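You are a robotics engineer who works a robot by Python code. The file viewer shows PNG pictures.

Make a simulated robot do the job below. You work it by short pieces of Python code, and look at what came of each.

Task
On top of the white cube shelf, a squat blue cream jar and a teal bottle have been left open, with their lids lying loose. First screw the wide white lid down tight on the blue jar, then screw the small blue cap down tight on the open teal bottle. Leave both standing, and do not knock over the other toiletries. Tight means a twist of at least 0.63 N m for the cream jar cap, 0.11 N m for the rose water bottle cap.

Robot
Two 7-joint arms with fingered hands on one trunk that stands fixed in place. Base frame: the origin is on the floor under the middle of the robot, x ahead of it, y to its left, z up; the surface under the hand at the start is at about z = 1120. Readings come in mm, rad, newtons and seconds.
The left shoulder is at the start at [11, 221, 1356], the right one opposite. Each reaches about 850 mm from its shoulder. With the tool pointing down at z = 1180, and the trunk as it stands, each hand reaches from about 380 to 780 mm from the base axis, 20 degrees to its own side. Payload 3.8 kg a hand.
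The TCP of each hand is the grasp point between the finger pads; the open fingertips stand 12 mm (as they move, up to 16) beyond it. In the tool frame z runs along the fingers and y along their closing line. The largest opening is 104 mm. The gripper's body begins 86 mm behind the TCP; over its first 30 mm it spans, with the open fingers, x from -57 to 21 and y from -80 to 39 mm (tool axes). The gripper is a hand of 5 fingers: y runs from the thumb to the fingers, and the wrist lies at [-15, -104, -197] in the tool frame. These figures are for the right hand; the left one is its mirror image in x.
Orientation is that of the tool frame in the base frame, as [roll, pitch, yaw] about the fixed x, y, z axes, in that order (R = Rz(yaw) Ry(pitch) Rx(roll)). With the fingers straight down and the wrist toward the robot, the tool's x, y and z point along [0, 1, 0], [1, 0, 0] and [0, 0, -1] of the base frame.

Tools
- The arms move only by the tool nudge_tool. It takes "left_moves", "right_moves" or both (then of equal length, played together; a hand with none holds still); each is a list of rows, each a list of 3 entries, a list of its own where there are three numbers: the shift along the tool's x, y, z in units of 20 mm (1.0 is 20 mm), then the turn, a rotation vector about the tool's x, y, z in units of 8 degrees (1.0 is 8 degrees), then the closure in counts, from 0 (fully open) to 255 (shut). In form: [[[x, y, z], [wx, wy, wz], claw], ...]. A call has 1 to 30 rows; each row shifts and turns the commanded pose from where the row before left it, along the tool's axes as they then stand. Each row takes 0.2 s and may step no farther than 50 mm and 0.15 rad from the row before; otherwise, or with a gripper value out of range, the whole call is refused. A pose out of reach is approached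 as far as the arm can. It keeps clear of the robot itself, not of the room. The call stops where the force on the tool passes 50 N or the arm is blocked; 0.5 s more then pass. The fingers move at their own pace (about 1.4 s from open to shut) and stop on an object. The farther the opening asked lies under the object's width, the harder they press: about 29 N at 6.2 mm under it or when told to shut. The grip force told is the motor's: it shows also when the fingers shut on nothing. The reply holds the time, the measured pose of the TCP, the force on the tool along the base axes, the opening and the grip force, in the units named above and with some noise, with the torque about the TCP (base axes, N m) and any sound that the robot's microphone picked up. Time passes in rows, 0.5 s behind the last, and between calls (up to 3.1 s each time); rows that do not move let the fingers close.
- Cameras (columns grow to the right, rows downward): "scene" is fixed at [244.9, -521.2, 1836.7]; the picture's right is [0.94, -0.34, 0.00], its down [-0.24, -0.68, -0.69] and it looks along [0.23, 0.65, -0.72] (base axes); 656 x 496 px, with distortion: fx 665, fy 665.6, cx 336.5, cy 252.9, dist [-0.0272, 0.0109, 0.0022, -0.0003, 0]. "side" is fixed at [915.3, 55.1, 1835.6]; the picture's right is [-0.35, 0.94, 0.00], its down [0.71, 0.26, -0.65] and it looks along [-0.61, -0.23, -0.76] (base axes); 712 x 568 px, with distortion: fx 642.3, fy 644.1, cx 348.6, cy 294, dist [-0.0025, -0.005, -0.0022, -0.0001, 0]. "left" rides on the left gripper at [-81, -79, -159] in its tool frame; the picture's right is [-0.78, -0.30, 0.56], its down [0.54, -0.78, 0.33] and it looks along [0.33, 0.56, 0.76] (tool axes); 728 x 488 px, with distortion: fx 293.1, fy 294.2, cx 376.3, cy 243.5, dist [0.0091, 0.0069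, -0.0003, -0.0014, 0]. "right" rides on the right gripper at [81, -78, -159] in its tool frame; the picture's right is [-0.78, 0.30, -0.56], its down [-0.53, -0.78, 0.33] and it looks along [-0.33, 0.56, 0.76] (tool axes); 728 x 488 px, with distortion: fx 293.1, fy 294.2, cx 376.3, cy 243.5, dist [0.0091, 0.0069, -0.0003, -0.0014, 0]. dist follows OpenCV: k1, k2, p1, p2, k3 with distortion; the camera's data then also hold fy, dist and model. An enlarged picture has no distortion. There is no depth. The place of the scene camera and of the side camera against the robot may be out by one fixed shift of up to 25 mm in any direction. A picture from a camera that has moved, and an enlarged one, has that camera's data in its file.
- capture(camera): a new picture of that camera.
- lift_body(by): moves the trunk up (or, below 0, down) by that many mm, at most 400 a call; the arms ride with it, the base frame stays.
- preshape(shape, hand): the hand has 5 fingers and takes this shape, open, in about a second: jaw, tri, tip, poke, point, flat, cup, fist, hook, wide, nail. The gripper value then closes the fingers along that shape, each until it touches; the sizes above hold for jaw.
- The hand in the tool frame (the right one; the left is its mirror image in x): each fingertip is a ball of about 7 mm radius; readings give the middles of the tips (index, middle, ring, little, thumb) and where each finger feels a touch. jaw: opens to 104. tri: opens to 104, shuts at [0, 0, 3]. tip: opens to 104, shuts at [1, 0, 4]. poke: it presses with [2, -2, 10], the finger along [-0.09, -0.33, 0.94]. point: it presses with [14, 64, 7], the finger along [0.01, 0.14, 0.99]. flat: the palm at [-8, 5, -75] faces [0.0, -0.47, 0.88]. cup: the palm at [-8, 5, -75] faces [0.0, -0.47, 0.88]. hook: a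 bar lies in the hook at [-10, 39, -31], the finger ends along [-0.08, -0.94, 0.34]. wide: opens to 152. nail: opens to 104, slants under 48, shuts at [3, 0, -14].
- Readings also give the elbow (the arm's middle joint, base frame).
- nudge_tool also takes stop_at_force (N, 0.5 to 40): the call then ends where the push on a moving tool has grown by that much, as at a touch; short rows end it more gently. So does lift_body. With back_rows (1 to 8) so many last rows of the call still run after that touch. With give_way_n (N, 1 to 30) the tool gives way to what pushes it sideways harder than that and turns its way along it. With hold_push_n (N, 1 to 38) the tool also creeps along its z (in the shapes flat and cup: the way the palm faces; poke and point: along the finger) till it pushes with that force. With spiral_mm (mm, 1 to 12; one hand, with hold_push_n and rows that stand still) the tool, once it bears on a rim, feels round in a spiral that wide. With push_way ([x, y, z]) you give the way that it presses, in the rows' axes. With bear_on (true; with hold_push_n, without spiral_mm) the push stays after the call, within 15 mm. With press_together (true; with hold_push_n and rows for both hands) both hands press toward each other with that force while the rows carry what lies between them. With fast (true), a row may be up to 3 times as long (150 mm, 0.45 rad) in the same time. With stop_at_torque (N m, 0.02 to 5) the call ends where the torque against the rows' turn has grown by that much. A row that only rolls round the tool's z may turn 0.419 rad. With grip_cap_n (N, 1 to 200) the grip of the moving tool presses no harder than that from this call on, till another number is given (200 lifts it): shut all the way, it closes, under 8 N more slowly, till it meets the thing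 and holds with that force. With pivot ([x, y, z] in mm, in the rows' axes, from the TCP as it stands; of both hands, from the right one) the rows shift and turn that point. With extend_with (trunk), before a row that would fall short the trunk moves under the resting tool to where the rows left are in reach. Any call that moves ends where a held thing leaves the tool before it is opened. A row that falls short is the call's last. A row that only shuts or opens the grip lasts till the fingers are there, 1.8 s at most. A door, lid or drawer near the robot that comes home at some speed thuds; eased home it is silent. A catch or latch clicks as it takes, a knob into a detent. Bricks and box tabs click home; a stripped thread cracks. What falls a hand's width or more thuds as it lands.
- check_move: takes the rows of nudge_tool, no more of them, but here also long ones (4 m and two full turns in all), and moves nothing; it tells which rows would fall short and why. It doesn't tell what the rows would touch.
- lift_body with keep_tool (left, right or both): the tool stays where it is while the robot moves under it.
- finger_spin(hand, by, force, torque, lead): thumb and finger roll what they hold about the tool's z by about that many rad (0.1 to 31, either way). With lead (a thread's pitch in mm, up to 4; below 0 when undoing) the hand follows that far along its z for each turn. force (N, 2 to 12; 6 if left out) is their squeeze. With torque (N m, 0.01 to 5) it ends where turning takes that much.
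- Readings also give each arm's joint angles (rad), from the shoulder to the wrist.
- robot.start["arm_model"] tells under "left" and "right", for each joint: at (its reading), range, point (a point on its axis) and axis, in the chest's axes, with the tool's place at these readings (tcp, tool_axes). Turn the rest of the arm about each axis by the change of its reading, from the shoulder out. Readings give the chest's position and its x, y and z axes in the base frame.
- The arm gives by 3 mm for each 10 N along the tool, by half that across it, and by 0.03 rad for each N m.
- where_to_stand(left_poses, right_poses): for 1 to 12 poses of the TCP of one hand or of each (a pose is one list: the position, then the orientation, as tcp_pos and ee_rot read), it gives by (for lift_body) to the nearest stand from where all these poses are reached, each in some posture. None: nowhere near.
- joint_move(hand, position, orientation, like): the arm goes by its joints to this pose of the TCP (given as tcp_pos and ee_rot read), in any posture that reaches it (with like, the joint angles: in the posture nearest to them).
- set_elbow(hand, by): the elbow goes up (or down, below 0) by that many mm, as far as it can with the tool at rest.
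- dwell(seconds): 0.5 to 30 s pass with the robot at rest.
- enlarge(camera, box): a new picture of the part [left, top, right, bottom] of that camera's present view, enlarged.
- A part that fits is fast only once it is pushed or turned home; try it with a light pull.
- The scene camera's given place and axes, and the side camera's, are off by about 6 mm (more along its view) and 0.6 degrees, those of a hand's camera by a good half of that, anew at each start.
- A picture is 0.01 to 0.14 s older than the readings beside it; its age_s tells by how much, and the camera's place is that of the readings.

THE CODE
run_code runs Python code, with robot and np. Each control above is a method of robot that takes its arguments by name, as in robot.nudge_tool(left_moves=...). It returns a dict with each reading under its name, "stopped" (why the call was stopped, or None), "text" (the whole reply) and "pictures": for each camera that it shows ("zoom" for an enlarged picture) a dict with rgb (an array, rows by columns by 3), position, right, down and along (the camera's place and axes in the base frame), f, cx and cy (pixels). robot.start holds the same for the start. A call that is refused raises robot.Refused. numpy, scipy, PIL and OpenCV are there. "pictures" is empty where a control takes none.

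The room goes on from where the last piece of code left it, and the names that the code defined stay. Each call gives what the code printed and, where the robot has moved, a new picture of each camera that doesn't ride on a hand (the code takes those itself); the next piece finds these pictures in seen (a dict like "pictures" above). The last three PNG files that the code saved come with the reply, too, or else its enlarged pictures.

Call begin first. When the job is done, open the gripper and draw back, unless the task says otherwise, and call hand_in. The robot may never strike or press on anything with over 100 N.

Request:
begin()

```text
The code runs in /workdir/runs/start0.
t: 0.0
left_tcp_pos: [570.4, 80.0, 1355.8]
left_ee_rot: [-3.141, 0.001, 1.573]
left_ft_force: [0.4, 0.2, 0.6]
left_ft_torque: [0.01, -0.02, 0.02]
left_width: 103.7
left_finger_force: 0.0
left_shape: jaw
left_fingertips: [[-5.5, 57.4, 3.0], [11.0, 59.2, 4.3], [28.0, 60.1, -0.3], [43.3, 57.8, -19.2], [0.2, -59.1, 2.4]]
left_joint angles: [1.651, 0.431, -1.089, 1.415, 1.03, -1.686, 0.829]
left_elbow: [285.2, 319.2, 1389.1]
right_tcp_pos: [338.4, -266.2, 1453.7]
right_ee_rot: [3.141, -0.002, 1.569]
right_ft_force: [-0.9, 0.2, -0.3]
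right_ft_torque: [0.0, -0.02, 0.0]
right_width: 103.6
right_finger_force: 0.1
right_shape: jaw
right_fingertips: [[6.0, 58.4, 2.9], [-10.7, 59.3, 3.5], [-27.6, 59.3, 0.1], [-43.4, 57.7, -19.2], [-0.2, -58.8, 1.2]]
right_joint angles: [0.099, 2.0, 0.73, 2.044, -1.189, 1.522, -2.417]
right_elbow: [21.5, -478.9, 1494.6]
trunk travel left (down, up): [-425.0, 31.0]
chest position: [-29.8, 0.7, 1355.3]
chest axes: [[1.0, 0.0004, -0.0035], [-0.0004, 1.0, 0.0001], [0.0035, -0.0001, 1.0]]
at 0 s; pictures: scene, side
```

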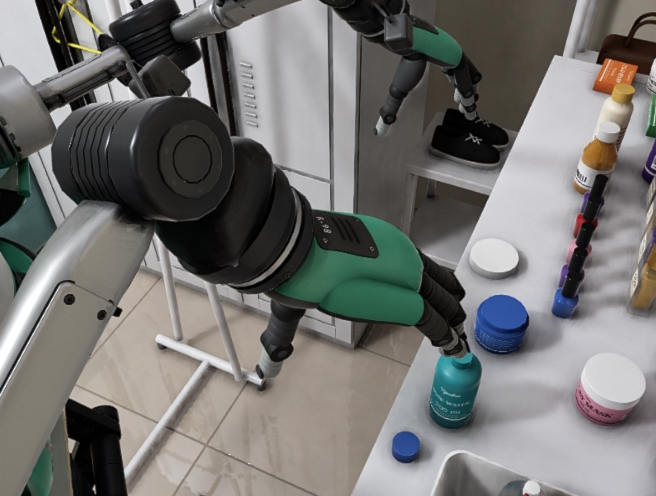

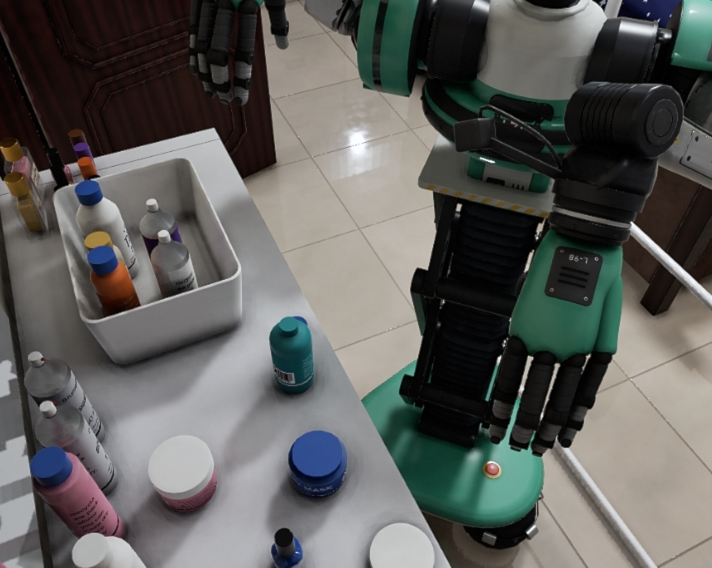

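```python
from PIL import Image
import json
def save(p,name):
    Image.fromarray(np.asarray(p['rgb']).astype(np.uint8)).save(name)
print(robot.start.keys())
for k,v in robot.start.items():
    if k not in('pictures','text'): print(k,v)
for k,p in robot.start['pictures'].items():
    print(k,{a:b for a,b in p.items() if a!='rgb'})
r=robot.enlarge(camera='scene',box=[370,220,570,480]); zs=r['pictures']['zoom']; save(zs,'a.png'); print({a:b for a,b in zs.items() if a!='rgb'})
r=robot.enlarge(camera='side',box=[230,300,470,568]); zd=r['pictures']['zoom']; save(zd,'b.png'); print({a:b for a,b in zd.items() if a!='rgb'})
r=robot.capture(camera='left'); L0=r['pictures']['left']; save(L0,'c.png'); print({a:b for a,b in L0.items() if a!='rgb'})
```

```text
dict_keys(['stopped', 'text', 't', 'left_tcp_pos', 'left_ee_rot', 'left_ft_force', 'left_ft_torque', 'left_width', 'left_finger_force', 'left_shape', 'left_fingertips', 'left_joint angles', 'left_elbow', 'right_tcp_pos', 'right_ee_rot', 'right_ft_force', 'right_ft_torque', 'right_width', 'right_finger_force', 'right_shape', 'right_fingertips', 'right_joint angles', 'right_elbow', 'trunk travel left (down, up)', 'chest position', 'chest axes', 'pictures', 'arm_model'])
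stopped None
t 0.0
left_tcp_pos [570.4, 80.0, 1355.8]
left_ee_rot [-3.141, 0.001, 1.573]
left_ft_force [0.4, 0.2, 0.6]
left_ft_torque [0.01, -0.02, 0.02]
left_width 103.7
left_finger_force 0.0
left_shape jaw
left_fingertips [[-5.5, 57.4, 3.0], [11.0, 59.2, 4.3], [28.0, 60.1, -0.3], [43.3, 57.8, -19.2], [0.2, -59.1, 2.4]]
left_joint angles [1.651, 0.431, -1.089, 1.415, 1.03, -1.686, 0.829]
left_elbow [285.2, 319.2, 1389.1]
right_tcp_pos [338.4, -266.2, 1453.7]
right_ee_rot [3.141, -0.002, 1.569]
right_ft_force [-0.9, 0.2, -0.3]
right_ft_torque [0.0, -0.02, 0.0]
right_width 103.6
right_finger_force 0.1
right_shape jaw
right_fingertips [[6.0, 58.4, 2.9], [-10.7, 59.3, 3.5], [-27.6, 59.3, 0.1], [-43.4, 57.7, -19.2], [-0.2, -58.8, 1.2]]
right_joint angles [0.099, 2.0, 0.73, 2.044, -1.189, 1.522, -2.417]
right_elbow [21.5, -478.9, 1494.6]
trunk travel left (down, up) [-425.0, 31.0]
chest position [-29.8, 0.7, 1355.3]
chest axes [[1.0, 0.0004, -0.0035], [-0.0004, 1.0, 0.0001], [0.0035, -0.0001, 1.0]]
arm_model {'left': {'at': [1.65195, 0.4304, -1.08943, 1.41546, 1.02957, -1.68529, 0.82833], 'range': [[-1.15192, 2.96706], [-0.40143, 2.56563], [-2.56563, 2.56563], [0.03491, 2.51327], [-2.86234, 2.86234], [-2.00713, 2.00713], [-3.00197, 3.00197]], 'point': [[39.8, 152.2, 0.2], [39.8, 221.2, 0.2], [119.1, 257.7, 6.7], [314.1, 319.2, 36.3], [388.1, 258.3, 88.4], [492.2, 95.2, 199.3], [525.4, 95.2, 155.4]], 'axis': [[0.0, -1.0, 0.0001], [-0.0812, 0.0001, 0.9967], [-0.9058, -0.4173, -0.0738], [0.2645, -0.4208, -0.8677], [-0.4671, 0.7313, -0.4971], [-0.5868, -0.6769, -0.4444], [-0.6038, 0.0, 0.7972]], 'slides': [False, False, False, False, False, False, False], 'tcp': [597.2, 80.2, 2.3], 'tool_axes': [[-0.0008, 1.0, -0.0007], [1.0, 0.0008, 0.0024], [0.0024, -0.0007, -1.0]]}, 'right': {'at':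 [0.09966, 1.99962, 0.72867, 2.04343, -1.18787, 1.5221, -2.4178], 'range': [[-1.15192, 2.96706], [-0.40143, 2.56563], [-2.56563, 2.56563], [0.03491, 2.51327], [-2.86234, 2.86234], [-2.00713, 2.00713], [-3.00197, 3.00197]], 'point': [[39.8, -152.0, 0.3], [39.8, -221.0, 0.3], [36.1, -300.7, 36.5], [47.9, -478.4, 141.1], [121.7, -429.3, 204.6], [261.3, -282.0, 297.0], [294.6, -282.0, 253.2]], 'axis': [[0.0, -1.0, 0.0001], [-0.995, 0.0, -0.0996], [-0.0414, -0.9095, 0.4137], [-0.7302, 0.3102, 0.6088], [0.6261, 0.6606, 0.4143], [-0.5267, 0.7501, -0.4], [0.6048, -0.0001, -0.7964]], 'slides': [False, False, False, False, False, False, False], 'tcp': [366.5, -266.9, 100.2], 'tool_axes': [[0.0009, 1.0, 0.0006], [1.0, -0.0009, 0.0038], [0.0038, 0.0006, -1.0]]}}
scene {'position': array([ 244.9, -521.2, 1836.7]), 'right': array([ 0.9409, -0.3386,  0.    ]), 'down': array([-0.2443, -0.679 , -0.6923]), 'along': array([ 0.2344,  0.6514, -0.7216]), 'f': 665.0, 'cx': 336.5, 'cy': 252.9, 'fy': 665.6, 'dist': array([-0.0272,  0.0109,  0.0022, -0.0003,  0.    ]), 'model': 'radial', 'age_s': 0.081}
right {'position': array([ 261.3, -183.8, 1612.2]), 'right': array([ 0.2954, -0.7763,  0.5568]), 'down': array([-0.7772, -0.5343, -0.3324]), 'along': array([ 0.5556, -0.3345, -0.7612]), 'f': 293.1, 'cx': 376.3, 'cy': 243.5, 'fy': 294.2, 'dist': array([ 0.0091,  0.0069, -0.0003, -0.0014,  0.    ]), 'model': 'radial', 'age_s': 0.014}
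left {'position': array([ 4.8980e+02, -9.0000e-01,  1.5133e+03]), 'right': array([-0.2956, -0.7771, -0.5557]), 'down': array([-0.7777,  0.5336, -0.3325]), 'along': array([ 0.5549,  0.3338, -0.762 ]), 'f': 293.1, 'cx': 376.3, 'cy': 243.5, 'fy': 294.2, 'dist': array([ 0.0091,  0.0069, -0.0003, -0.0014,  0.    ]), 'model': 'radial', 'age_s': 0.016}
side {'position': array([ 915.3,   55.1, 1835.6]), 'right': array([-0.3481,  0.9375,  0.    ]), 'down': array([ 0.7103,  0.2638, -0.6526]), 'along': array([-0.6118, -0.2272, -0.7577]), 'f': 642.3, 'cx': 348.6, 'cy': 294.0, 'fy': 644.1, 'dist': array([-0.0025, -0.005 , -0.0022, -0.0001,  0.    ]), 'model': 'radial', 'age_s': 0.064}
{'position': array([ 244.9, -521.2, 1836.7]), 'right': array([ 0.9409, -0.3386,  0.    ]), 'down': array([-0.2443, -0.679 , -0.6923]), 'along': array([ 0.2344,  0.6514, -0.7216]), 'f': 1279.4, 'cx': 70.0, 'cy': 63.7, 'age_s': 0.081}
{'position': array([ 915.3,   55.1, 1835.6]), 'right': array([-0.3481,  0.9375,  0.    ]), 'down': array([ 0.7103,  0.2638, -0.6526]), 'along': array([-0.6118, -0.2272, -0.7577]), 'f': 1366.5, 'cx': 352.9, 'cy': -12.8, 'age_s': 0.064}
{'position': array([ 4.8980e+02, -9.0000e-01,  1.5133e+03]), 'right': array([-0.2956, -0.7771, -0.5557]), 'down': array([-0.7777,  0.5336, -0.3325]), 'along': array([ 0.5549,  0.3338, -0.762 ]), 'f': 293.1, 'cx': 376.3, 'cy': 243.5, 'fy': 294.2, 'dist': array([ 0.0091,  0.0069, -0.0003, -0.0014,  0.    ]), 'model': 'radial', 'age_s': 0.016}
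at 0 s; pictures: a.png, b.png, c.png
```

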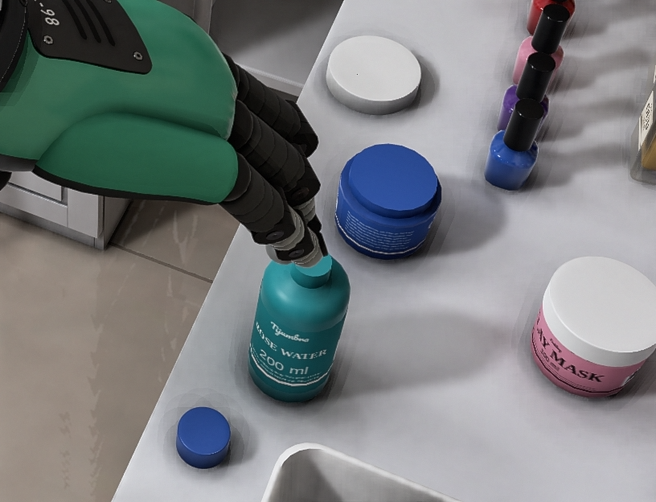

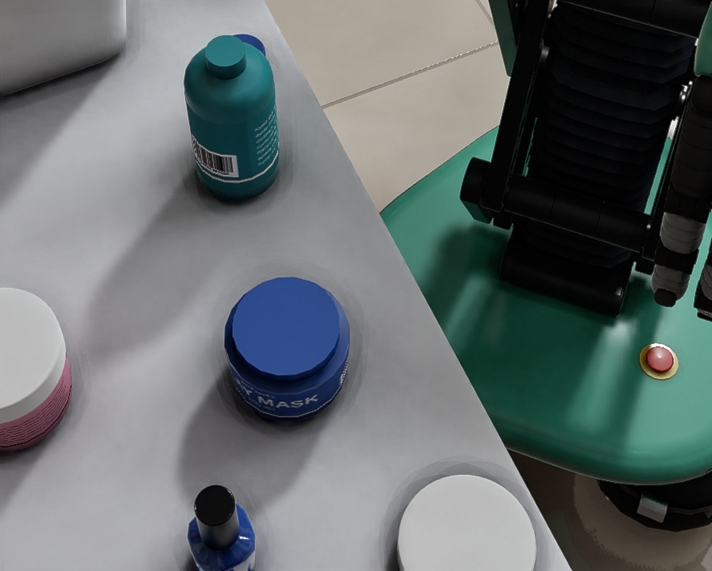

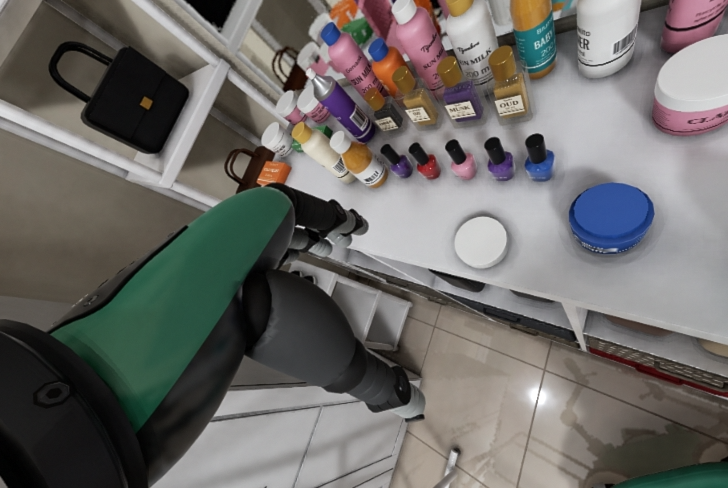

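```python
import cv2
from scipy.spatial.transform import Rotation as Rot
np.set_printoptions(precision=3,suppress=True)
def ray(p,u,v):
    fx=p['f'];fy=p.get('fy',fx)
    if p.get('dist') is not None:
        K=np.array([[fx,0,p['cx']],[0,fy,p['cy']],[0,0,1.]])
        x,y=cv2.undistortPoints(np.array([[[u,v]]],float),K,np.array(p['dist'],float)).ravel()
    else: x=(u-p['cx'])/fx;y=(v-p['cy'])/fy
    d=np.array(p['along'])+x*np.array(p['right'])+y*np.array(p['down'])
    return np.array(p['position'],float),d/np.linalg.norm(d)
def onz(p,u,v,z):
    o,d=ray(p,u,v);return o+d*(z-o[2])/d[2]
def tri(*obs):
    A=np.zeros((3,3));b=np.zeros(3);R=[]
    for p,u,v in obs:
        o,d=ray(p,u,v);M=np.eye(3)-np.outer(d,d);A+=M;b+=M@o;R.append((o,M))
    X=np.linalg.solve(A,b)
    return X,[round(float(np.linalg.norm(M@(X-o))),1) for o,M in R]
def proj(p,X):
    X=np.atleast_2d(np.array(X,float))-np.array(p['position'])
    c=np.stack([X@np.array(p['right']),X@np.array(p['down']),X@np.array(p['along'])],1)
    fx=p['f'];fy=p.get('fy',fx)
    K=np.array([[fx,0,p['cx']],[0,fy,p['cy']],[0,0,1.]])
    d=np.array(p['dist'],float) if p.get('dist') is not None else np.zeros(5)
    return cv2.projectPoints(c,np.zeros(3),np.zeros(3),K,d)[0].reshape(-1,2)
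print('jar top',tri((zs,390,176),(zd,286,325)), tri((zs,390,176),(zd,286,325),(L0,612,208)))
print('lid top',tri((zs,374,68),(zd,467,541)), tri((zs,374,68),(zd,467,541),(L0,481,241)))
print('bottle top',tri((zs,313,265),(zd,225,51)))
print('cap', onz(zs,203,430,1140), onz(zd,246,50,1140))
r=robot.capture(camera='right'); R0=r['pictures']['right']; save(R0,'a.png')
r=robot.enlarge(camera='left',box=[430,150,680,300]); zl=r['pictures']['zoom']; save(zl,'b.png')
```

```text
jar top (array([ 618.785,  -94.604, 1181.726]), [2.5, 2.5]) (array([ 614.214,  -97.553, 1180.558]), [5.8, 4.7, 7.8])
lid top (array([ 679.416,   24.334, 1145.947]), [3.3, 3.3]) (array([ 675.191,   22.667, 1141.394]), [7.5, 3.9, 8.3])
bottle top (array([ 509.338, -174.998, 1244.717]), [4.6, 4.6])
cap [ 443.551 -201.713 1140.   ] [ 427.902 -199.597 1140.   ]
at 0 s; pictures: a.png, b.png
```

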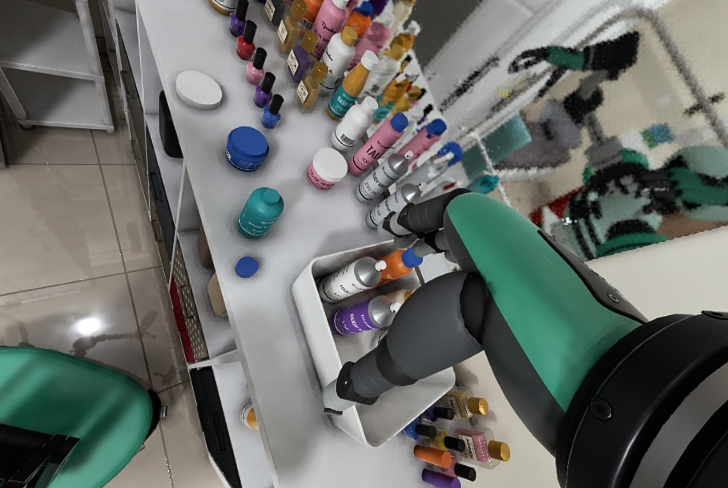

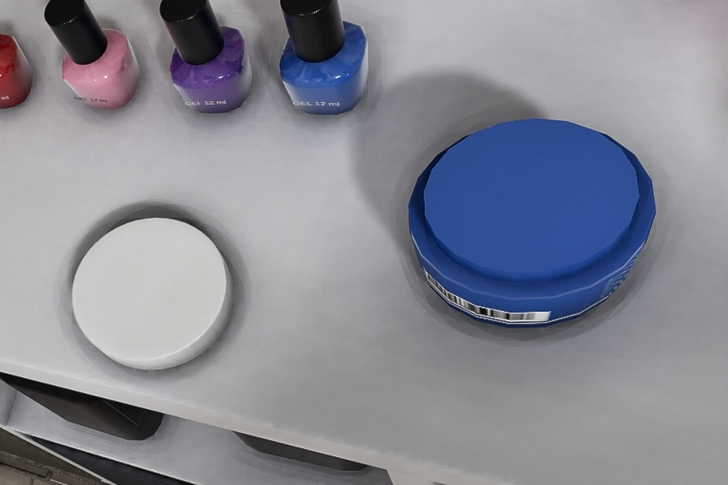

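```python
r=robot.enlarge(camera='right',box=[150,60,330,180]); zr1=r['pictures']['zoom']; save(zr1,'a.png')
r=robot.enlarge(camera='right',box=[180,175,345,285]); zr2=r['pictures']['zoom']; save(zr2,'b.png')
print(zr1['f'],zr2['f'],zl['f'])
```

```text
1193.1 1298.5 867.0
at 0 s; pictures: a.png, b.png
```

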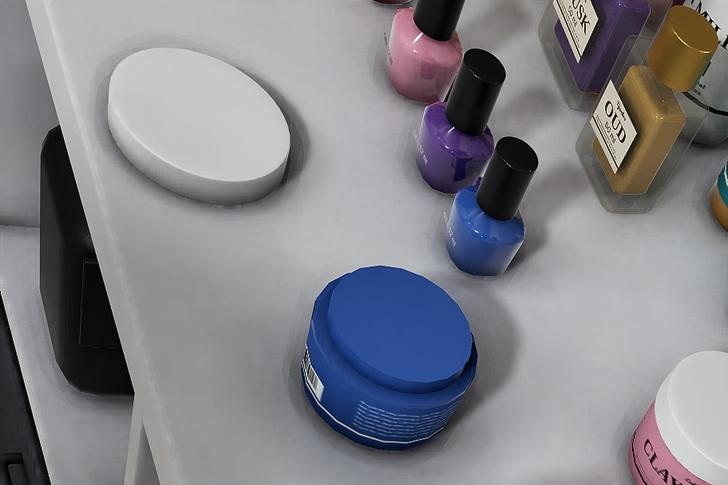

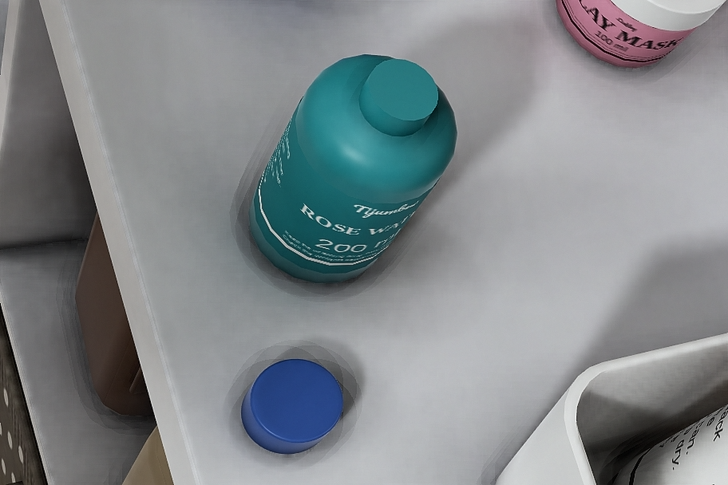

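```python
print('jar top',tri((zr1,400,324),(zl,532,197)))
print('lid top',tri((zr1,200,114),(zl,149,289)))
print('jar all',tri((zr1,400,324),(zl,532,197),(zs,390,176),(zd,286,325)))
print('bottle top',tri((zr2,405,90),(zs,313,265),(zd,225,51)))
print('cap top',tri((zr2,297,400),(zs,203,430)))
def circfit(P):
    P=np.array(P)[:,:2];A=np.c_[2*P,np.ones(len(P))];s=np.linalg.lstsq(A,(P**2).sum(1),rcond=None)[0]
    r=np.sqrt(s[2]+s[0]**2+s[1]**2);return s[:2],2*r,np.std(np.linalg.norm(P-s[:2],axis=1))
def cf(p,pts,z): return circfit([onz(p,u,v,z) for u,v in pts])
for z in (1170,1175,1180):
    print(z,cf(zl,[(425,200),(540,119),(638,190),(530,277),(460,142),(600,256)],z),cf(zr1,[(329,310),(380,266),(471,345),(420,382),(440,287),(360,360)],z))
for z in (1130,1135,1140):
    print(z,cf(zl,[(72,290),(160,218),(227,280),(140,361)],z),cf(zr1,[(109,85),(165,47),(290,145),(235,181)],z))
for z in (1235,1240,1245):
    print(z,cf(zr2,[(373,88),(402,59),(438,92),(408,121)],z))
for z in (1135,1140,1145):
    print(z,cf(zr2,[(251,400),(297,359),(343,401),(297,442)],z))
```

```text
jar top (array([ 602.034,  -96.105, 1185.497]), [3.2, 3.2])
lid top (array([ 661.939,   21.381, 1147.556]), [3.2, 3.2])
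jar all (array([ 612.639,  -95.884, 1176.877]), [6.8, 7.1, 9.0, 2.7])
bottle top (array([ 506.067, -174.183, 1239.892]), [5.9, 8.0, 3.1])
cap top (array([ 439.595, -199.599, 1131.496]), [6.2, 6.2])
1170 (array([ 611.466, -101.835]), np.float64(57.96805613197389), np.float64(0.4096278821440792)) (array([612.038, -91.757]), np.float64(56.163429888647286), np.float64(0.22820089902757762))
1175 (array([ 609.694, -100.365]), np.float64(57.12377917111441), np.float64(0.4036618483232101)) (array([608.072, -92.798]), np.float64(55.528384322317024), np.float64(0.22562060844599963))
1180 (array([607.922, -98.895]), np.float64(56.27950221026686), np.float64(0.3976958145023216)) (array([604.106, -93.838]), np.float64(54.89333875595537), np.float64(0.22304031786443765))
1130 (array([674.364,  21.314]), np.float64(70.41049748473621), np.float64(0.00893859129513123)) (array([675.109,  30.236]), np.float64(68.67440537186529), np.float64(0.06627318697769664))
1135 (array([671.956,  21.025]), np.float64(69.49201982384744), np.float64(0.008821990834721368)) (array([670.818,  28.017]), np.float64(67.96231074961264), np.float64(0.06558599092858838))
1140 (array([669.549,  20.735]), np.float64(68.57354216295768), np.float64(0.00870539037432143)) (array([666.528,  25.797]), np.float64(67.25021612733657), np.float64(0.06489879487945593))
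1235 (array([ 502.732, -172.533]), np.float64(21.446921855941977), np.float64(0.38405884645713756))
1240 (array([ 499.532, -172.682]), np.float64(21.16263073903952), np.float64(0.3789679285560483))
1245 (array([ 496.332, -172.832]), np.float64(20.878339622184523), np.float64(0.373877010654955))
1135 (array([ 431.937, -200.521]), np.float64(30.74502922936), np.float64(0.005734292012525158))
1140 (array([ 430.149, -200.346]), np.float64(30.422889358965524), np.float64(0.00567420932170709))
1145 (array([ 428.361, -200.171]), np.float64(30.100749488597838), np.float64(0.00561412663087283))
at 0 s; pictures: none, as the robot has not moved
```

```python
E=[onz(zr1,30,60,1120),onz(zr1,170,470,1120),onz(zr2,55,40,1120),onz(zr2,195,470,1120),onz(zl,10,360,1120),onz(zl,590,482,1120),onz(zs,345,0,1120),onz(zs,113,500,1120),onz(zd,265,0,1120),onz(zd,570,568,1120)]
print(np.array(E))
print('polish blue',onz(zr1,515,155,1180),onz(zr1,480,255,1120),'pink jar',onz(zs,600,305,1180))
print('bin corner',onz(zr2,590,372,1210),onz(zs,300,445,1210))
S={}
def st(r,h=None):
    global S
    S=r
    for k in ([h] if h else ['left','right']):
        print(k,'pos',r[k+'_tcp_pos'],'rot',r[k+'_ee_rot'],'F',r[k+'_ft_force'],'T',r[k+'_ft_torque'],'w',r[k+'_width'],'g',r[k+'_finger_force'])
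    if r['stopped']: print('STOPPED',r['stopped'])
r=robot.preshape(shape='tri',hand='left'); print(r['text'])
r=robot.enlarge(camera='side',box=[440,200,700,480]); save(r['pictures']['zoom'],'a.png')
r=robot.enlarge(camera='scene',box=[330,0,520,150]); save(r['pictures']['zoom'],'b.png')
r=robot.capture(camera='left'); save(r['pictures']['left'],'c.png')
```

```text
[[ 651.561   88.475 1120.   ]
 [ 522.293  -55.363 1120.   ]
 [ 511.045  -62.17  1120.   ]
 [ 397.873 -185.302 1120.   ]
 [ 683.557   96.339 1120.   ]
 [ 529.786  -67.879 1120.   ]
 [ 713.018  117.581 1120.   ]
 [ 381.635 -215.517 1120.   ]
 [ 369.329 -211.942 1120.   ]
 [ 662.814   78.513 1120.   ]]
polish blue [ 723.469  -81.22  1180.   ] [ 715.661  -86.299 1120.   ] pink jar [ 690.394 -225.998 1180.   ]
bin corner [ 463.708 -273.117 1210.   ] [ 468.273 -259.041 1210.   ]
t: 0.9
left_tcp_pos: [570.3, 79.7, 1355.8]
left_ee_rot: [-3.141, 0.001, 1.573]
left_ft_force: [0.7, 0.2, 0.0]
left_ft_torque: [0.01, 0.01, 0.02]
left_width: 102.2
left_finger_force: 0.1
left_shape: tri
left_fingertips: [[-9.0, 58.6, 3.3], [8.7, 59.2, 4.0], [25.7, -6.6, -52.0], [37.2, -7.4, -55.2], [0.2, -59.1, 2.4]]
left_joint angles: [1.651, 0.431, -1.089, 1.415, 1.03, -1.686, 0.829]
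left_elbow: [285.2, 319.2, 1389.1]
right_tcp_pos: [338.2, -266.3, 1453.8]
right_ee_rot: [3.141, -0.002, 1.567]
right_ft_force: [-0.9, 0.0, 0.5]
right_ft_torque: [0.02, -0.02, 0.02]
right_width: 103.6
right_finger_force: 0.1
right_shape: jaw
right_fingertips: [[6.0, 58.4, 2.9], [-10.7, 59.3, 3.5], [-27.6, 59.3, 0.1], [-43.4, 57.7, -19.2], [-0.2, -58.8, 1.2]]
right_joint angles: [0.099, 2.0, 0.728, 2.044, -1.189, 1.522, -2.417]
right_elbow: [22.0, -478.6, 1497.2]
trunk travel left (down, up): [-425.0, 31.0]
chest position: [-29.9, 0.7, 1355.3]
chest axes: [[1.0, 0.0, -0.0035], [0.0, 1.0, 0.0001], [0.0035, -0.0001, 1.0]]
at 1 s; pictures: scene, side, a.png, b.png, c.png
```

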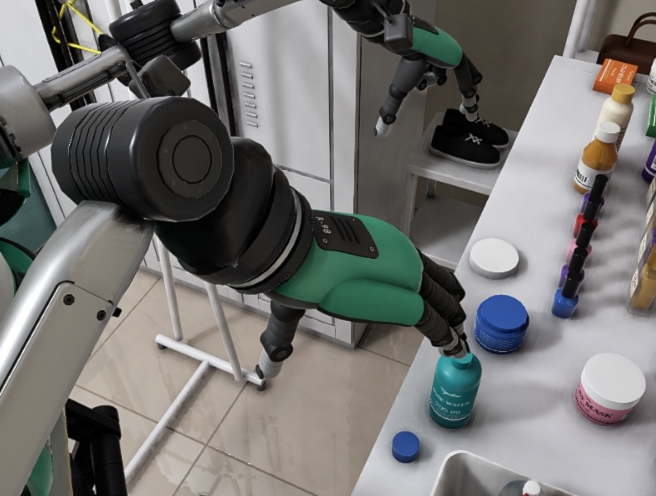

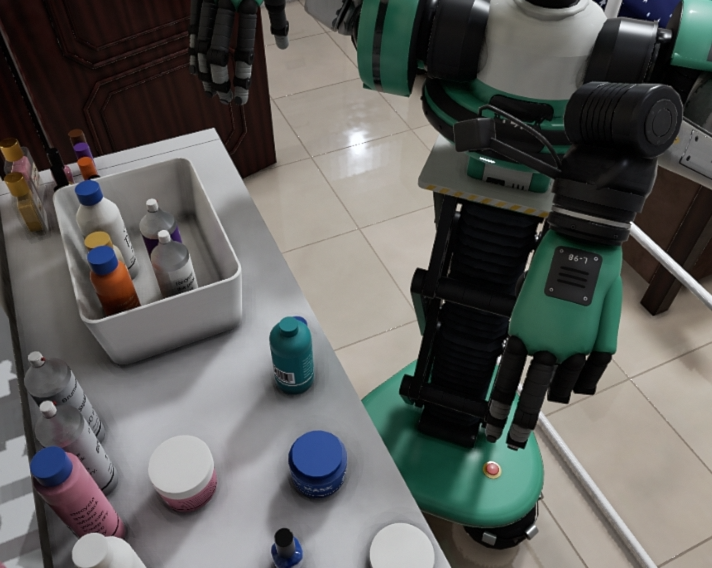

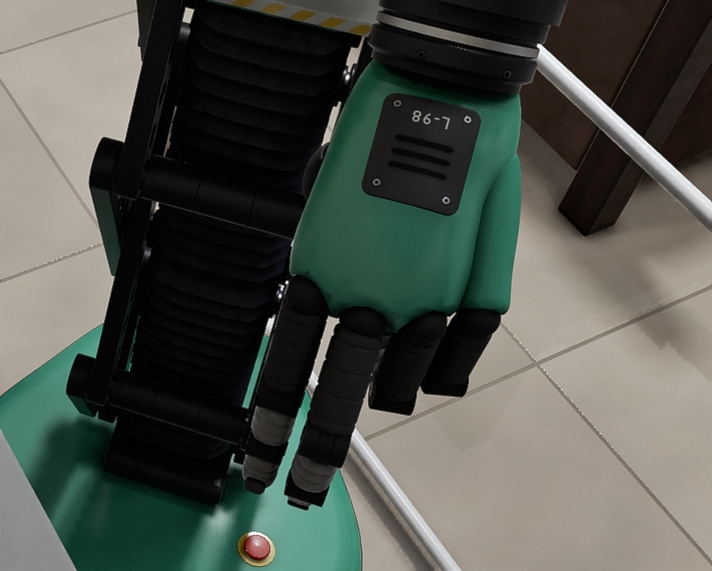

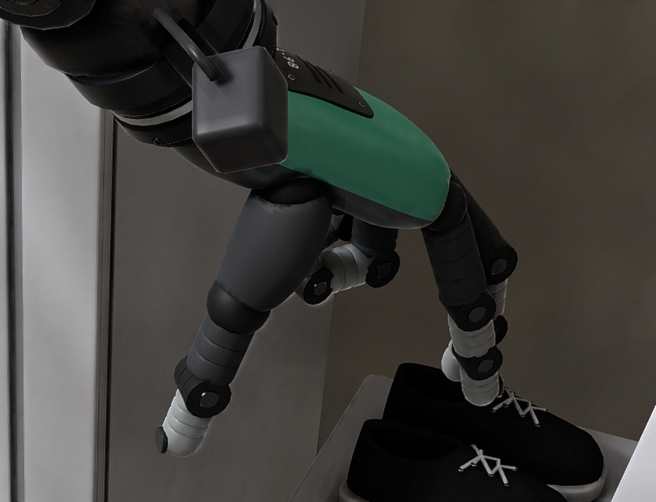

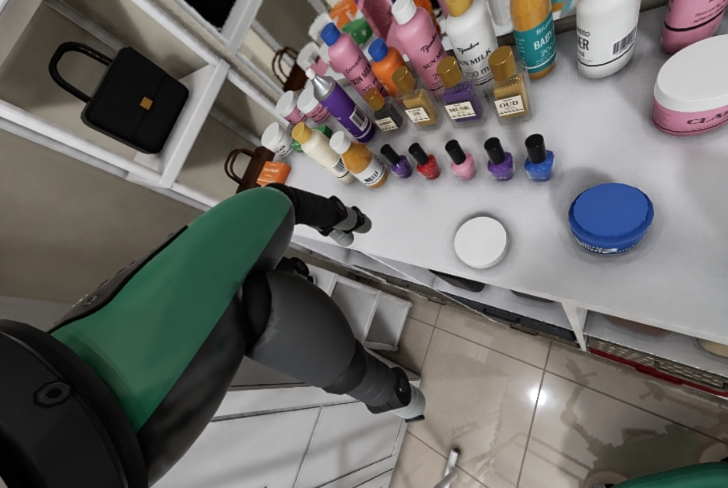

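```python
S=r if 'left_tcp_pos' in r else robot.dwell(seconds=0.5)
Z=np.array([0,0,1.]);rad=np.radians
def Rdown(psi):
    p=rad(psi);return np.array([[-np.sin(p),np.cos(p),0],[np.cos(p),np.sin(p),0],[0,0,-1.]]).T
def Rside(az,th):
    d=np.array([np.cos(rad(az)),np.sin(rad(az)),0]);t=rad(th)
    z=np.cos(t)*d-np.sin(t)*Z;x=-(np.cos(t)*Z+np.sin(t)*d);return np.array([x,np.cross(z,x),z]).T
def rpy(R): return Rot.from_matrix(R).as_euler('xyz').tolist()
def pose(h,r=None):
    r=r or S;return np.array(r[h+'_tcp_pos'],float),Rot.from_euler('xyz',r[h+'_ee_rot']).as_matrix()
claw={'left':0,'right':0}
def mkrows(p0,R0,p1,R1,c,mm=20,deg=6,n=None):
    rv=Rot.from_matrix(R0.T@R1).as_rotvec();p1=np.array(p1,float)
    if n is None:n=max(1,int(np.ceil(max(np.linalg.norm(p1-p0)/mm,np.degrees(np.linalg.norm(rv))/deg))))
    rows=[]
    for i in range(n):
        Ri=R0@Rot.from_rotvec(rv*i/n).as_matrix()
        rows.append([(Ri.T@(p1-p0)/n/20).tolist(),(np.degrees(rv)/n/8).tolist(),c])
    return rows
def nudge(h,rows,**kw):
    global S
    r=robot.nudge_tool(**{h+'_moves':rows},**kw);S=r;claw[h]=rows[-1][2];return r
def goto(h,p,R=None,mm=20,deg=6,quiet=False,**kw):
    p0,R0=pose(h)
    if R is None:R=R0
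    rows=mkrows(p0,R0,p,R,claw[h],mm,deg)
    for i in range(0,len(rows),30):
        r=nudge(h,rows[i:i+30],**kw)
        if r['stopped']:break
    if not quiet: st(r,h)
    return r
def chk(h,wps):
    p0,R0=pose(h);rows=[]
    for p,R in wps:
        rows+=mkrows(p0,R0,p,R,claw[h],n=1);p0,R0=np.array(p,float),R
    r=robot.check_move(**{h+'_moves':rows});print(r['text'])
chk('left',[((480,130,1330),Rside(-43,60)),((450,80,1220),Rside(-43,25)),((500,6,1150),Rside(-43,25)),((608,-94,1150),Rside(-43,25)),((430,-100,1180),Rside(-43,10)),((503,-174,1180),Rside(-43,10))])
chk('right',[((560,-130,1350),Rdown(10)),((671,24,1250),Rdown(25)),((671,24,1131),Rdown(25)),((671,24,1220),Rdown(25)),((610,-96,1220),Rdown(25)),((610,-96,1175),Rdown(70)),((610,-96,1175),Rdown(-20)),((610,-96,1175),Rdown(-70))])
```

```text
every row is in reach
left fingertips at the last pose, as now bent (base frame): [[544.0, -134.0, 1188.0], [543.0, -132.0, 1170.0], [453.0, -139.0, 1165.0], [446.0, -133.0, 1155.0], [462.0, -219.0, 1179.0]]
right hand would fall short: row 2, 3, 4, 5, 6, 7, 8 (row 2: joint 1, 2 at its end (1 is at the shoulder); short by 166.0 mm and 0.209 rad; another posture of the arm reaches the last pose; with extend_with the robot looks for a place from which the rows are in reach)
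right fingertips at the last pose, as now bent (base frame): [[635.0, -149.0, 1172.0], [619.0, -156.0, 1171.0], [603.0, -161.0, 1175.0], [588.0, -165.0, 1194.0], [589.0, -41.0, 1173.0]]
at 1 s; pictures: scene, side
```

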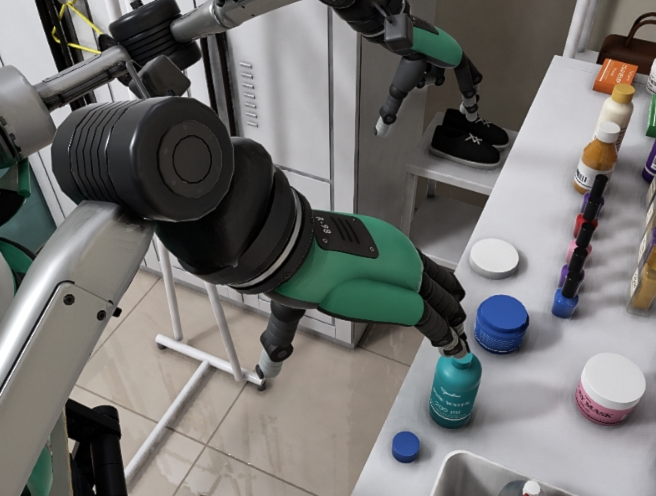

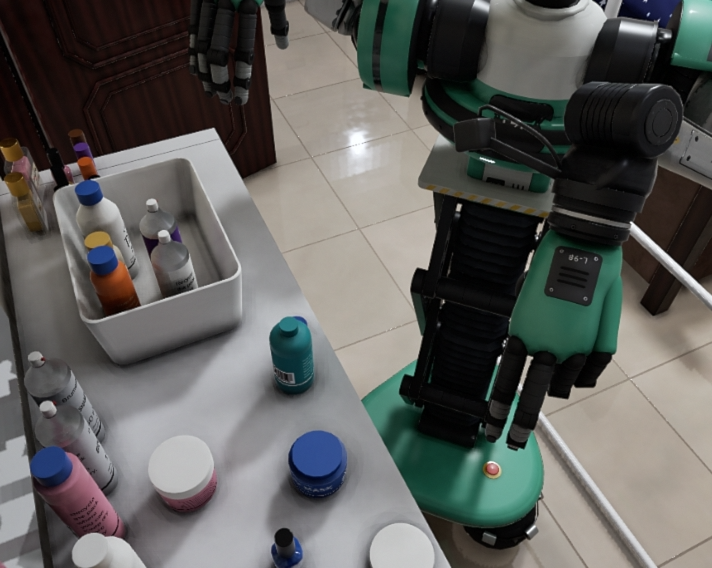

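```python
from scipy.optimize import least_squares
AM=robot.start['arm_model']
def fk(h,q,r=None,full=False):
    r=r or S;m=AM[h];R=np.eye(3);t=np.zeros(3);pts=[]
    for i in range(7):
        a=np.array(m['axis'][i]);a=a/np.linalg.norm(a);p=np.array(m['point'][i])
        pts.append(R@p+t)
        Ri=Rot.from_rotvec(a*(q[i]-m['at'][i])).as_matrix()
        t=t+R@(p-Ri@p);R=R@Ri
    C=np.array(r['chest axes']).T;c=np.array(r['chest position'])
    P=C@(R@np.array(m['tcp'])+t)+c;RR=C@R@np.array(m['tool_axes']).T
    if full:return P,RR,np.array([C@x+c for x in pts])
    return P,RR
def ik(h,p,R,q0,w=0.5):
    rg=np.array(AM[h]['range']);q0=np.clip(q0,rg[:,0]+.03,rg[:,1]-.03)
    def f(q):
        P,RR=fk(h,q);return np.r_[P-p,200*Rot.from_matrix(R.T@RR).as_rotvec(),w*(q-q0)]
    s=least_squares(f,q0,bounds=(rg[:,0]+.02,rg[:,1]-.02));return s.x,np.linalg.norm(s.fun[:6])
print(fk('right',S['right_joint angles']))
qL=np.array(S['left_joint angles']);
for q0 in (qL, qL*np.array([1,1,-1,1,-1,1,-1]), qL*np.array([1,1,-1,1,-1,-1,-1]), np.array(S['right_joint angles'])):
    print('seed',q0)
    for p,psi in [((671,24,1131),25),((671,24,1131),45),((671,24,1131),0),((610,-96,1175),70),((610,-96,1175),20),((610,-96,1175),-20),((610,-96,1175),-60),((431,-200,1131),0),((503,-174,1240),0)]:
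        q,e=ik('right',np.array(p),Rdown(psi),q0);print(p,psi,q,round(e,1),fk('right',q,full=True)[2][3].round())
```

```text
(array([ 337.258, -266.33 , 1453.731]), array([[ 0.002,  1.   , -0.   ],
       [ 1.   , -0.002, -0.   ],
       [-0.   , -0.   , -1.   ]]))
seed [ 1.651  0.431 -1.089  1.415  1.03  -1.686  0.829]
(671, 24, 1131) 25 [ 1.382  0.027 -1.181  0.698  1.027 -1.027  0.208] 0.0 [ 299. -201. 1311.]
(671, 24, 1131) 45 [ 1.41  -0.084 -0.993  0.4    1.217 -1.037 -0.432] 0.0 [ 298. -171. 1324.]
(671, 24, 1131) 0 [ 1.419 -0.033 -1.297  0.703  0.815 -1.147  0.789] 0.0 [ 299. -182. 1318.]
(610, -96, 1175) 70 [ 1.286  0.357 -0.865  0.946  1.44  -1.407 -0.79 ] 0.0 [ 285. -301. 1294.]
(610, -96, 1175) 20 [ 1.328  0.551 -1.157  1.4    1.041 -1.218  0.443] 0.0 [ 268. -350. 1303.]
(610, -96, 1175) -20 [ 1.396  0.414 -1.263  1.371  0.75  -1.545  1.207] 0.0 [ 286. -312. 1315.]
(610, -96, 1175) -60 [ 1.462  0.137 -1.302  0.992  0.692 -1.869  1.721] 0.0 [ 302. -232. 1330.]
(431, -200, 1131) 0 [ 1.219  1.206 -1.285  2.267  0.876 -1.298  1.108] 0.0 [ 135. -483. 1318.]
(503, -174, 1240) 0 [ 1.374  0.912 -1.097  1.949  1.037 -1.532  0.925] 0.0 [ 208. -435. 1329.]
seed [ 1.651  0.431  1.089  1.415 -1.03  -1.686 -0.829]
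(671, 24, 1131) 25 [ 1.14  -0.381  0.114  0.698 -0.139 -1.21  -0.215] 0.0 [ 269. -115. 1268.]
(671, 24, 1131) 45 [ 1.519 -0.288  1.233  0.055 -0.864 -1.004 -0.668] 1.3 [ 298. -164. 1349.]
(671, 24, 1131) 0 [ 1.124 -0.381 -0.099  0.703 -0.305 -1.251  0.37 ] 0.0 [ 266. -109. 1264.]
(610, -96, 1175) 70 [ 1.23  -0.381  0.709  0.946 -0.183 -1.804 -1.321] 0.0 [ 279. -129. 1283.]
(610, -96, 1175) 20 [ 0.872 -0.381  0.206  1.4   -0.21  -1.612 -0.401] 0.0 [ 237. -117. 1201.]
(610, -96, 1175) -20 [ 0.841 -0.381 -0.006  1.37  -0.578 -1.623  0.353] 0.0 [ 231. -111. 1196.]
(610, -96, 1175) -60 [ 1.04  -0.381 -0.084  0.991 -0.789 -1.839  1.105] 0.0 [ 257. -109. 1243.]
(431, -200, 1131) 0 [ 2.385 -0.381  2.546  2.117 -1.263 -1.007 -1.726] 81.6 [ 219. -127. 1539.]
(503, -174, 1240) 0 [ 0.743 -0.381  0.134  1.948 -0.424 -1.962 -0.277] 0.0 [ 215. -115. 1174.]
seed [ 1.651  0.431  1.089  1.415 -1.03   1.686 -0.829]
(671, 24, 1131) 25 [ 1.08  -0.381 -0.126  0.74   2.842  1.184 -2.982] 56.5 [ 261. -108. 1253.]
(671, 24, 1131) 45 [ 1.055 -0.381 -0.256  0.732  2.842  1.119 -2.982] 117.9 [ 257. -105. 1247.]
(671, 24, 1131) 0 [ 1.123 -0.381 -0.099  0.703  2.837  1.251 -2.771] 0.0 [ 266. -109. 1264.]
(610, -96, 1175) 70 [ 2.08   0.572 -2.287  1.636 -1.571  0.391 -2.982] 95.8 [ 245. -360. 1463.]
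(610, -96, 1175) 20 [ 0.803 -0.242 -0.191  1.422  2.842  1.585 -2.982] 78.3 [ 232. -145. 1180.]
(610, -96, 1175) -20 [ 0.84  -0.381 -0.006  1.37   2.564  1.623 -2.788] 0.0 [ 231. -111. 1196.]
(610, -96, 1175) -60 [ 1.399  0.116 -1.179  0.992 -2.585  1.904 -1.471] 0.0 [ 301. -227. 1315.]
(431, -200, 1131) 0 [ 0.62   1.012 -0.629  2.267 -2.409  1.51  -2.239] 0.0 [ 128. -459. 1231.]
(503, -174, 1240) 0 [ 0.687 -0.125 -0.152  1.967  2.842  1.987 -2.982] 43.8 [ 215. -179. 1150.]
seed [ 0.099  2.     0.728  2.044 -1.189  1.522 -2.417]
(671, 24, 1131) 25 [-1.132  2.546  0.927  1.64  -1.909  0.369 -2.173] 130.4 [ 249. -365. 1447.]
(671, 24, 1131) 45 [-1.132  2.546  0.911  1.599 -1.466  0.264 -2.862] 130.6 [ 249. -365. 1446.]
(671, 24, 1131) 0 [-1.132  2.546  0.953  1.683 -2.078  0.56  -1.682] 140.8 [ 249. -364. 1448.]
(610, -96, 1175) 70 [-1.091  2.546  0.899  1.638 -1.595  0.421 -2.982] 95.8 [ 245. -365. 1456.]
(610, -96, 1175) 20 [-1.132  2.546  0.997  1.519 -1.584  0.668 -2.49 ] 19.2 [ 249. -364. 1449.]
(610, -96, 1175) -20 [-1.132  2.546  1.052  1.644 -1.927  1.012 -1.612] 47.3 [ 248. -363. 1450.]
(610, -96, 1175) -60 [-1.132  2.546  1.093  1.659 -1.845  1.291 -1.057] 92.2 [ 248. -363. 1451.]
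(431, -200, 1131) 0 [-0.779  2.134  0.623  2.267 -2.119  0.913 -1.729] 0.0 [ 147. -458. 1459.]
(503, -174, 1240) 0 [-0.636  2.401  0.705  1.949 -1.611  0.875 -2.013] 0.0 [ 164. -403. 1525.]
at 1 s; pictures: none, as the robot has not moved
```

```python
sc=robot.start['pictures']['scene'];sd=robot.start['pictures']['side']
print('rack feet',onz(sc,180,345,60),onz(sc,238,376,60),onz(sc,160,340,60),onz(sc,130,480,60),'lockers',onz(sc,355,345,0),onz(sc,150,265,0))
q0=np.array(S['right_joint angles'])
for tgt in [(400,-266,1450),(450,-220,1440)]:
    q1,e=ik('right',np.array(tgt),Rdown(0),np.array([1.374,0.912,-1.097,1.949,1.037,-1.532,0.925]));print(q1,e)
    for s in np.linspace(0,1,9):
        P,R,pts=fk('right',q0+(q1-q0)*s,full=True);print(round(s,2),P.round(),pts[3].round(),pts[5].round())
q=np.array(S['left_joint angles'])
for p,R in [((480,130,1330),Rside(-43,60)),((450,80,1220),Rside(-43,25)),((500,6,1150),Rside(-43,25)),((608,-94,1150),Rside(-43,25)),((503,-174,1180),Rside(-43,10))]:
    q,e=ik('left',np.array(p),R,q);P,RR,pts=fk('left',q,full=True);print(p,q,round(e,1),pts[3].round(),pts[5].round())
```

```text
rack feet [199.071 863.861  60.   ] [349.015 683.321  60.   ] [140.628 906.236  60.   ] [-18.952 451.575  60.   ] lockers [754.519 710.353   0.   ] [ 158.963 1315.981    0.   ]
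[ 1.738  1.044 -0.811  1.887  1.439 -1.957  0.727] 0.0008689004950354327
0.0 [ 337. -266. 1454.] [  19. -478. 1496.] [ 233. -281. 1651.]
0.12 [ 345. -187. 1533.] [   4. -494. 1462.] [ 223. -334. 1649.]
0.25 [ 335. -188. 1671.] [   3. -505. 1426.] [ 219. -376. 1638.]
0.38 [ 336. -286. 1778.] [  16. -511. 1393.] [ 224. -403. 1624.]
0.5 [ 377. -409. 1789.] [  40. -512. 1369.] [ 238. -413. 1613.]
0.62 [ 447. -466. 1711.] [  73. -507. 1357.] [ 258. -403. 1609.]
0.75 [ 495. -426. 1600.] [ 108. -497. 1358.] [ 277. -377. 1614.]
0.88 [ 478. -336. 1506.] [ 142. -482. 1374.] [ 291. -335. 1628.]
1.0 [ 400. -266. 1450.] [ 170. -462. 1402.] [ 296. -281. 1647.]
[ 1.744  0.872 -0.903  1.774  1.321 -1.906  0.758] 0.0010269389429952468
0.0 [ 337. -266. 1454.] [  19. -478. 1496.] [ 233. -281. 1651.]
0.12 [ 350. -196. 1533.] [   6. -496. 1456.] [ 227. -344. 1646.]
0.25 [ 348. -207. 1669.] [   9. -508. 1414.] [ 229. -392. 1631.]
0.38 [ 359. -310. 1768.] [  29. -512. 1379.] [ 243. -420. 1611.]
0.5 [ 411. -428. 1768.] [  61. -509. 1353.] [ 268. -425. 1596.]
0.62 [ 491. -467. 1686.] [ 101. -499. 1343.] [ 298. -406. 1591.]
0.75 [ 544. -406. 1579.] [ 144. -482. 1349.] [ 325. -365. 1598.]
0.88 [ 528. -299. 1491.] [ 182. -458. 1372.] [ 343. -306. 1616.]
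1.0 [ 450. -220. 1440.] [ 210. -429. 1408.] [ 346. -235. 1637.]
(480, 130, 1330) [ 1.338  0.714 -0.878  2.113  0.802 -1.964  1.939] 0.0 [ 243.  396. 1319.] [ 327.  130. 1493.]
(450, 80, 1220) [ 0.827  0.947 -1.121  2.481 -0.014 -1.426  2.593] 0.0 [ 160.  443. 1234.] [ 243.  130. 1290.]
(500, 6, 1150) [ 0.817  0.626 -1.27   2.123 -0.216 -1.37   2.632] 0.0 [ 200.  370. 1188.] [ 293.   56. 1220.]
(608, -94, 1150) [ 0.981  0.196 -1.267  1.512 -0.174 -1.205  2.6  ] 0.0 [ 257.  251. 1200.] [ 401.  -44. 1220.]
(503, -174, 1180) [ 0.872  0.052 -1.402  1.652 -0.53  -1.412  2.862] 0.0 [ 237.  208. 1170.] [ 288. -116. 1200.]
at 1 s; pictures: none, as the robot has not moved
```

```python
goto('left',(500,140,1340),Rside(-43,60),mm=25)
goto('left',(470,130,1240),Rside(-43,25),mm=25)
print(S['left_joint angles'],S['left_elbow'])
try:
    r=robot.joint_move(hand='right',position=[450,-220,1440],orientation=rpy(Rdown(0)),like=[1.744,0.872,-0.903,1.774,1.321,-1.906,0.758]);st(r);print(r['text'])
except robot.Refused as e: print('refused',e)
```

```text
left pos [497.7, 141.2, 1337.2] rot [3.139, 0.522, 2.39] F [0.7, 0.1, -0.3] T [0.06, -0.02, 0.0] w 102.2 g 0.0
left pos [470.2, 130.0, 1240.8] rot [-3.137, 1.139, 2.398] F [0.0, -0.2, -0.3] T [-0.01, -0.01, -0.03] w 102.2 g 0.1
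[0.883, 1.157, -1.037, 2.484, 0.162, -1.255, 2.602] [128.6, 479.2, 1271.4]
refused it found no way there; nothing moved
at 6 s; pictures: scene, side
```

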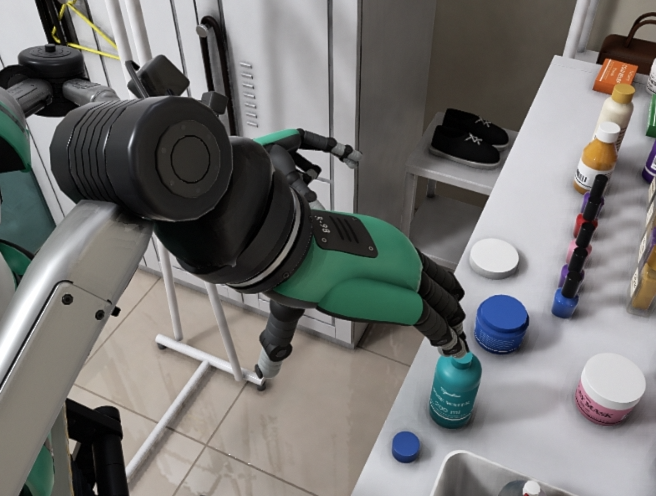

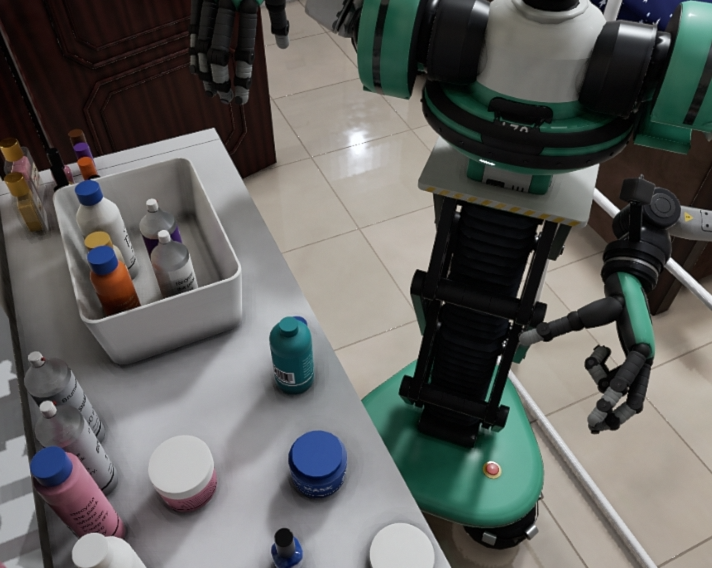

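```python
n_out=np.array([-0.73,0.68,0]);e0=np.array([525,-61,0])
q0=np.array(S['right_joint angles'])
q1,e=ik('right',np.array((480,-170,1400)),Rdown(10),np.array([1.374,0.912,-1.097,1.949,1.037,-1.532,0.925]));print(q1,e)
qm=np.array([1.0,1.0,-0.5,1.8,-0.1,-0.1,-0.8])
W=[q0+(qm-q0)*s for s in (1/3,2/3,1)]+[qm+(q1-qm)*s for s in (1/3,2/3,1)]
for q in W:
    P,R,pts=fk('right',q,full=True);print(q,P.round(),pts[3].round(),pts[5].round(),'depth',round(-(P-e0)@n_out))
```

```text
[ 1.67   0.787 -0.942  1.749  1.304 -1.768  0.673] 0.0010981545136888495
[ 0.399  1.673  0.323  1.953 -0.819  0.983 -1.883] [ 385. -228. 1538.] [  22. -511. 1398.] [ 263. -406. 1596.] depth 11
[ 0.7    1.336 -0.088  1.877 -0.459  0.442 -1.341] [ 458. -289. 1634.] [  79. -504. 1316.] [ 332. -429. 1512.] depth 106
[ 1.   1.  -0.5  1.8 -0.1 -0.1 -0.8] [ 590. -292. 1593.] [ 168. -459. 1280.] [ 413. -336. 1462.] depth 204
[ 1.223  0.929 -0.647  1.783  0.368 -0.656 -0.309] [ 634. -293. 1538.] [ 197. -444. 1308.] [ 412. -294. 1507.] depth 237
[ 1.447  0.858 -0.795  1.766  0.836 -1.212  0.182] [ 599. -225. 1452.] [ 219. -428. 1345.] [ 401. -249. 1553.] depth 165
[ 1.67   0.787 -0.942  1.749  1.304 -1.768  0.673] [ 480. -170. 1400.] [ 232. -411. 1389.] [ 380. -203. 1597.] depth 41
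at 6 s; pictures: none, as the robot has not moved
```

```python
for q in W:
    P,R=fk('right',q)
    try:
        r=robot.joint_move(hand='right',position=P.tolist(),orientation=rpy(R),like=q.tolist());st(r,'right');print(r['right_joint angles'])
        if r['stopped']:break
    except robot.Refused as e: print('refused',e);break
```

```text
right pos [385.0, -227.0, 1537.7] rot [-2.557, -1.241, 0.873] F [-0.4, 0.4, -0.2] T [-0.02, -0.01, 0.02] w 103.4 g 0.0
[0.578, 1.901, 0.016, 1.951, -0.522, 0.853, -2.091]
refused it found no way there; nothing moved
at 7 s; pictures: scene, side
```

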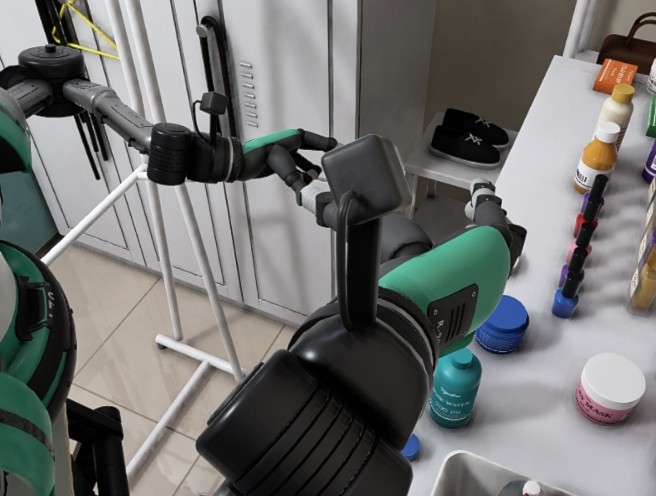

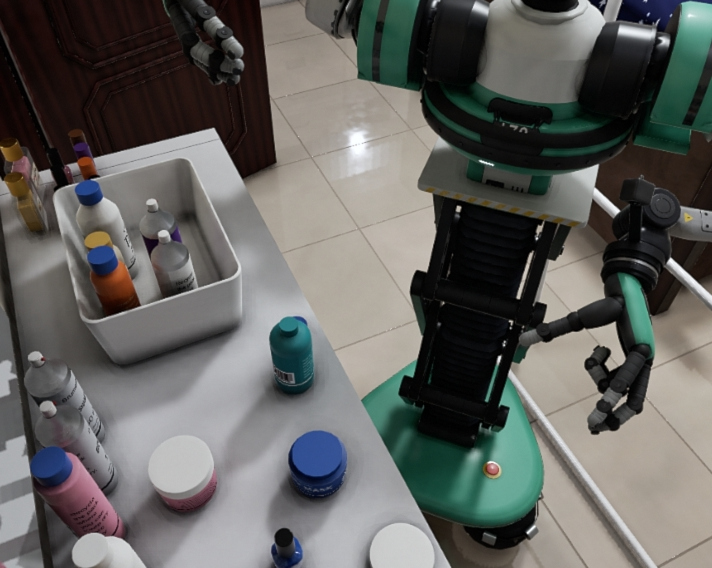

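```python
print(S['right_elbow'])
def jm(h,q):
    global S
    P,R=fk(h,q)
    try:
        r=robot.joint_move(hand=h,position=P.tolist(),orientation=rpy(R),like=list(map(float,q)));st(r,h);print(r[h+'_joint angles'],r[h+'_elbow']);return True
    except robot.Refused as e: print('refused',P.round(),e);return False
for i in (2,3,4,5):
    if jm('right',W[i]):print('ok',i);break
```

```text
[-15.2, -496.6, 1446.7]
refused [ 590. -292. 1591.] it found no way there; nothing moved
refused [ 634. -292. 1537.] it found no way there; nothing moved
right pos [600.9, -224.8, 1449.8] rot [2.546, 0.41, 1.833] F [-0.2, 0.9, -0.5] T [0.02, 0.01, -0.01] w 103.4 g 0.1
[1.471, 0.873, -0.834, 1.765, 0.852, -1.196, 0.197] [217.6, -430.1, 1350.0]
ok 4
at 11 s; pictures: scene, side
```

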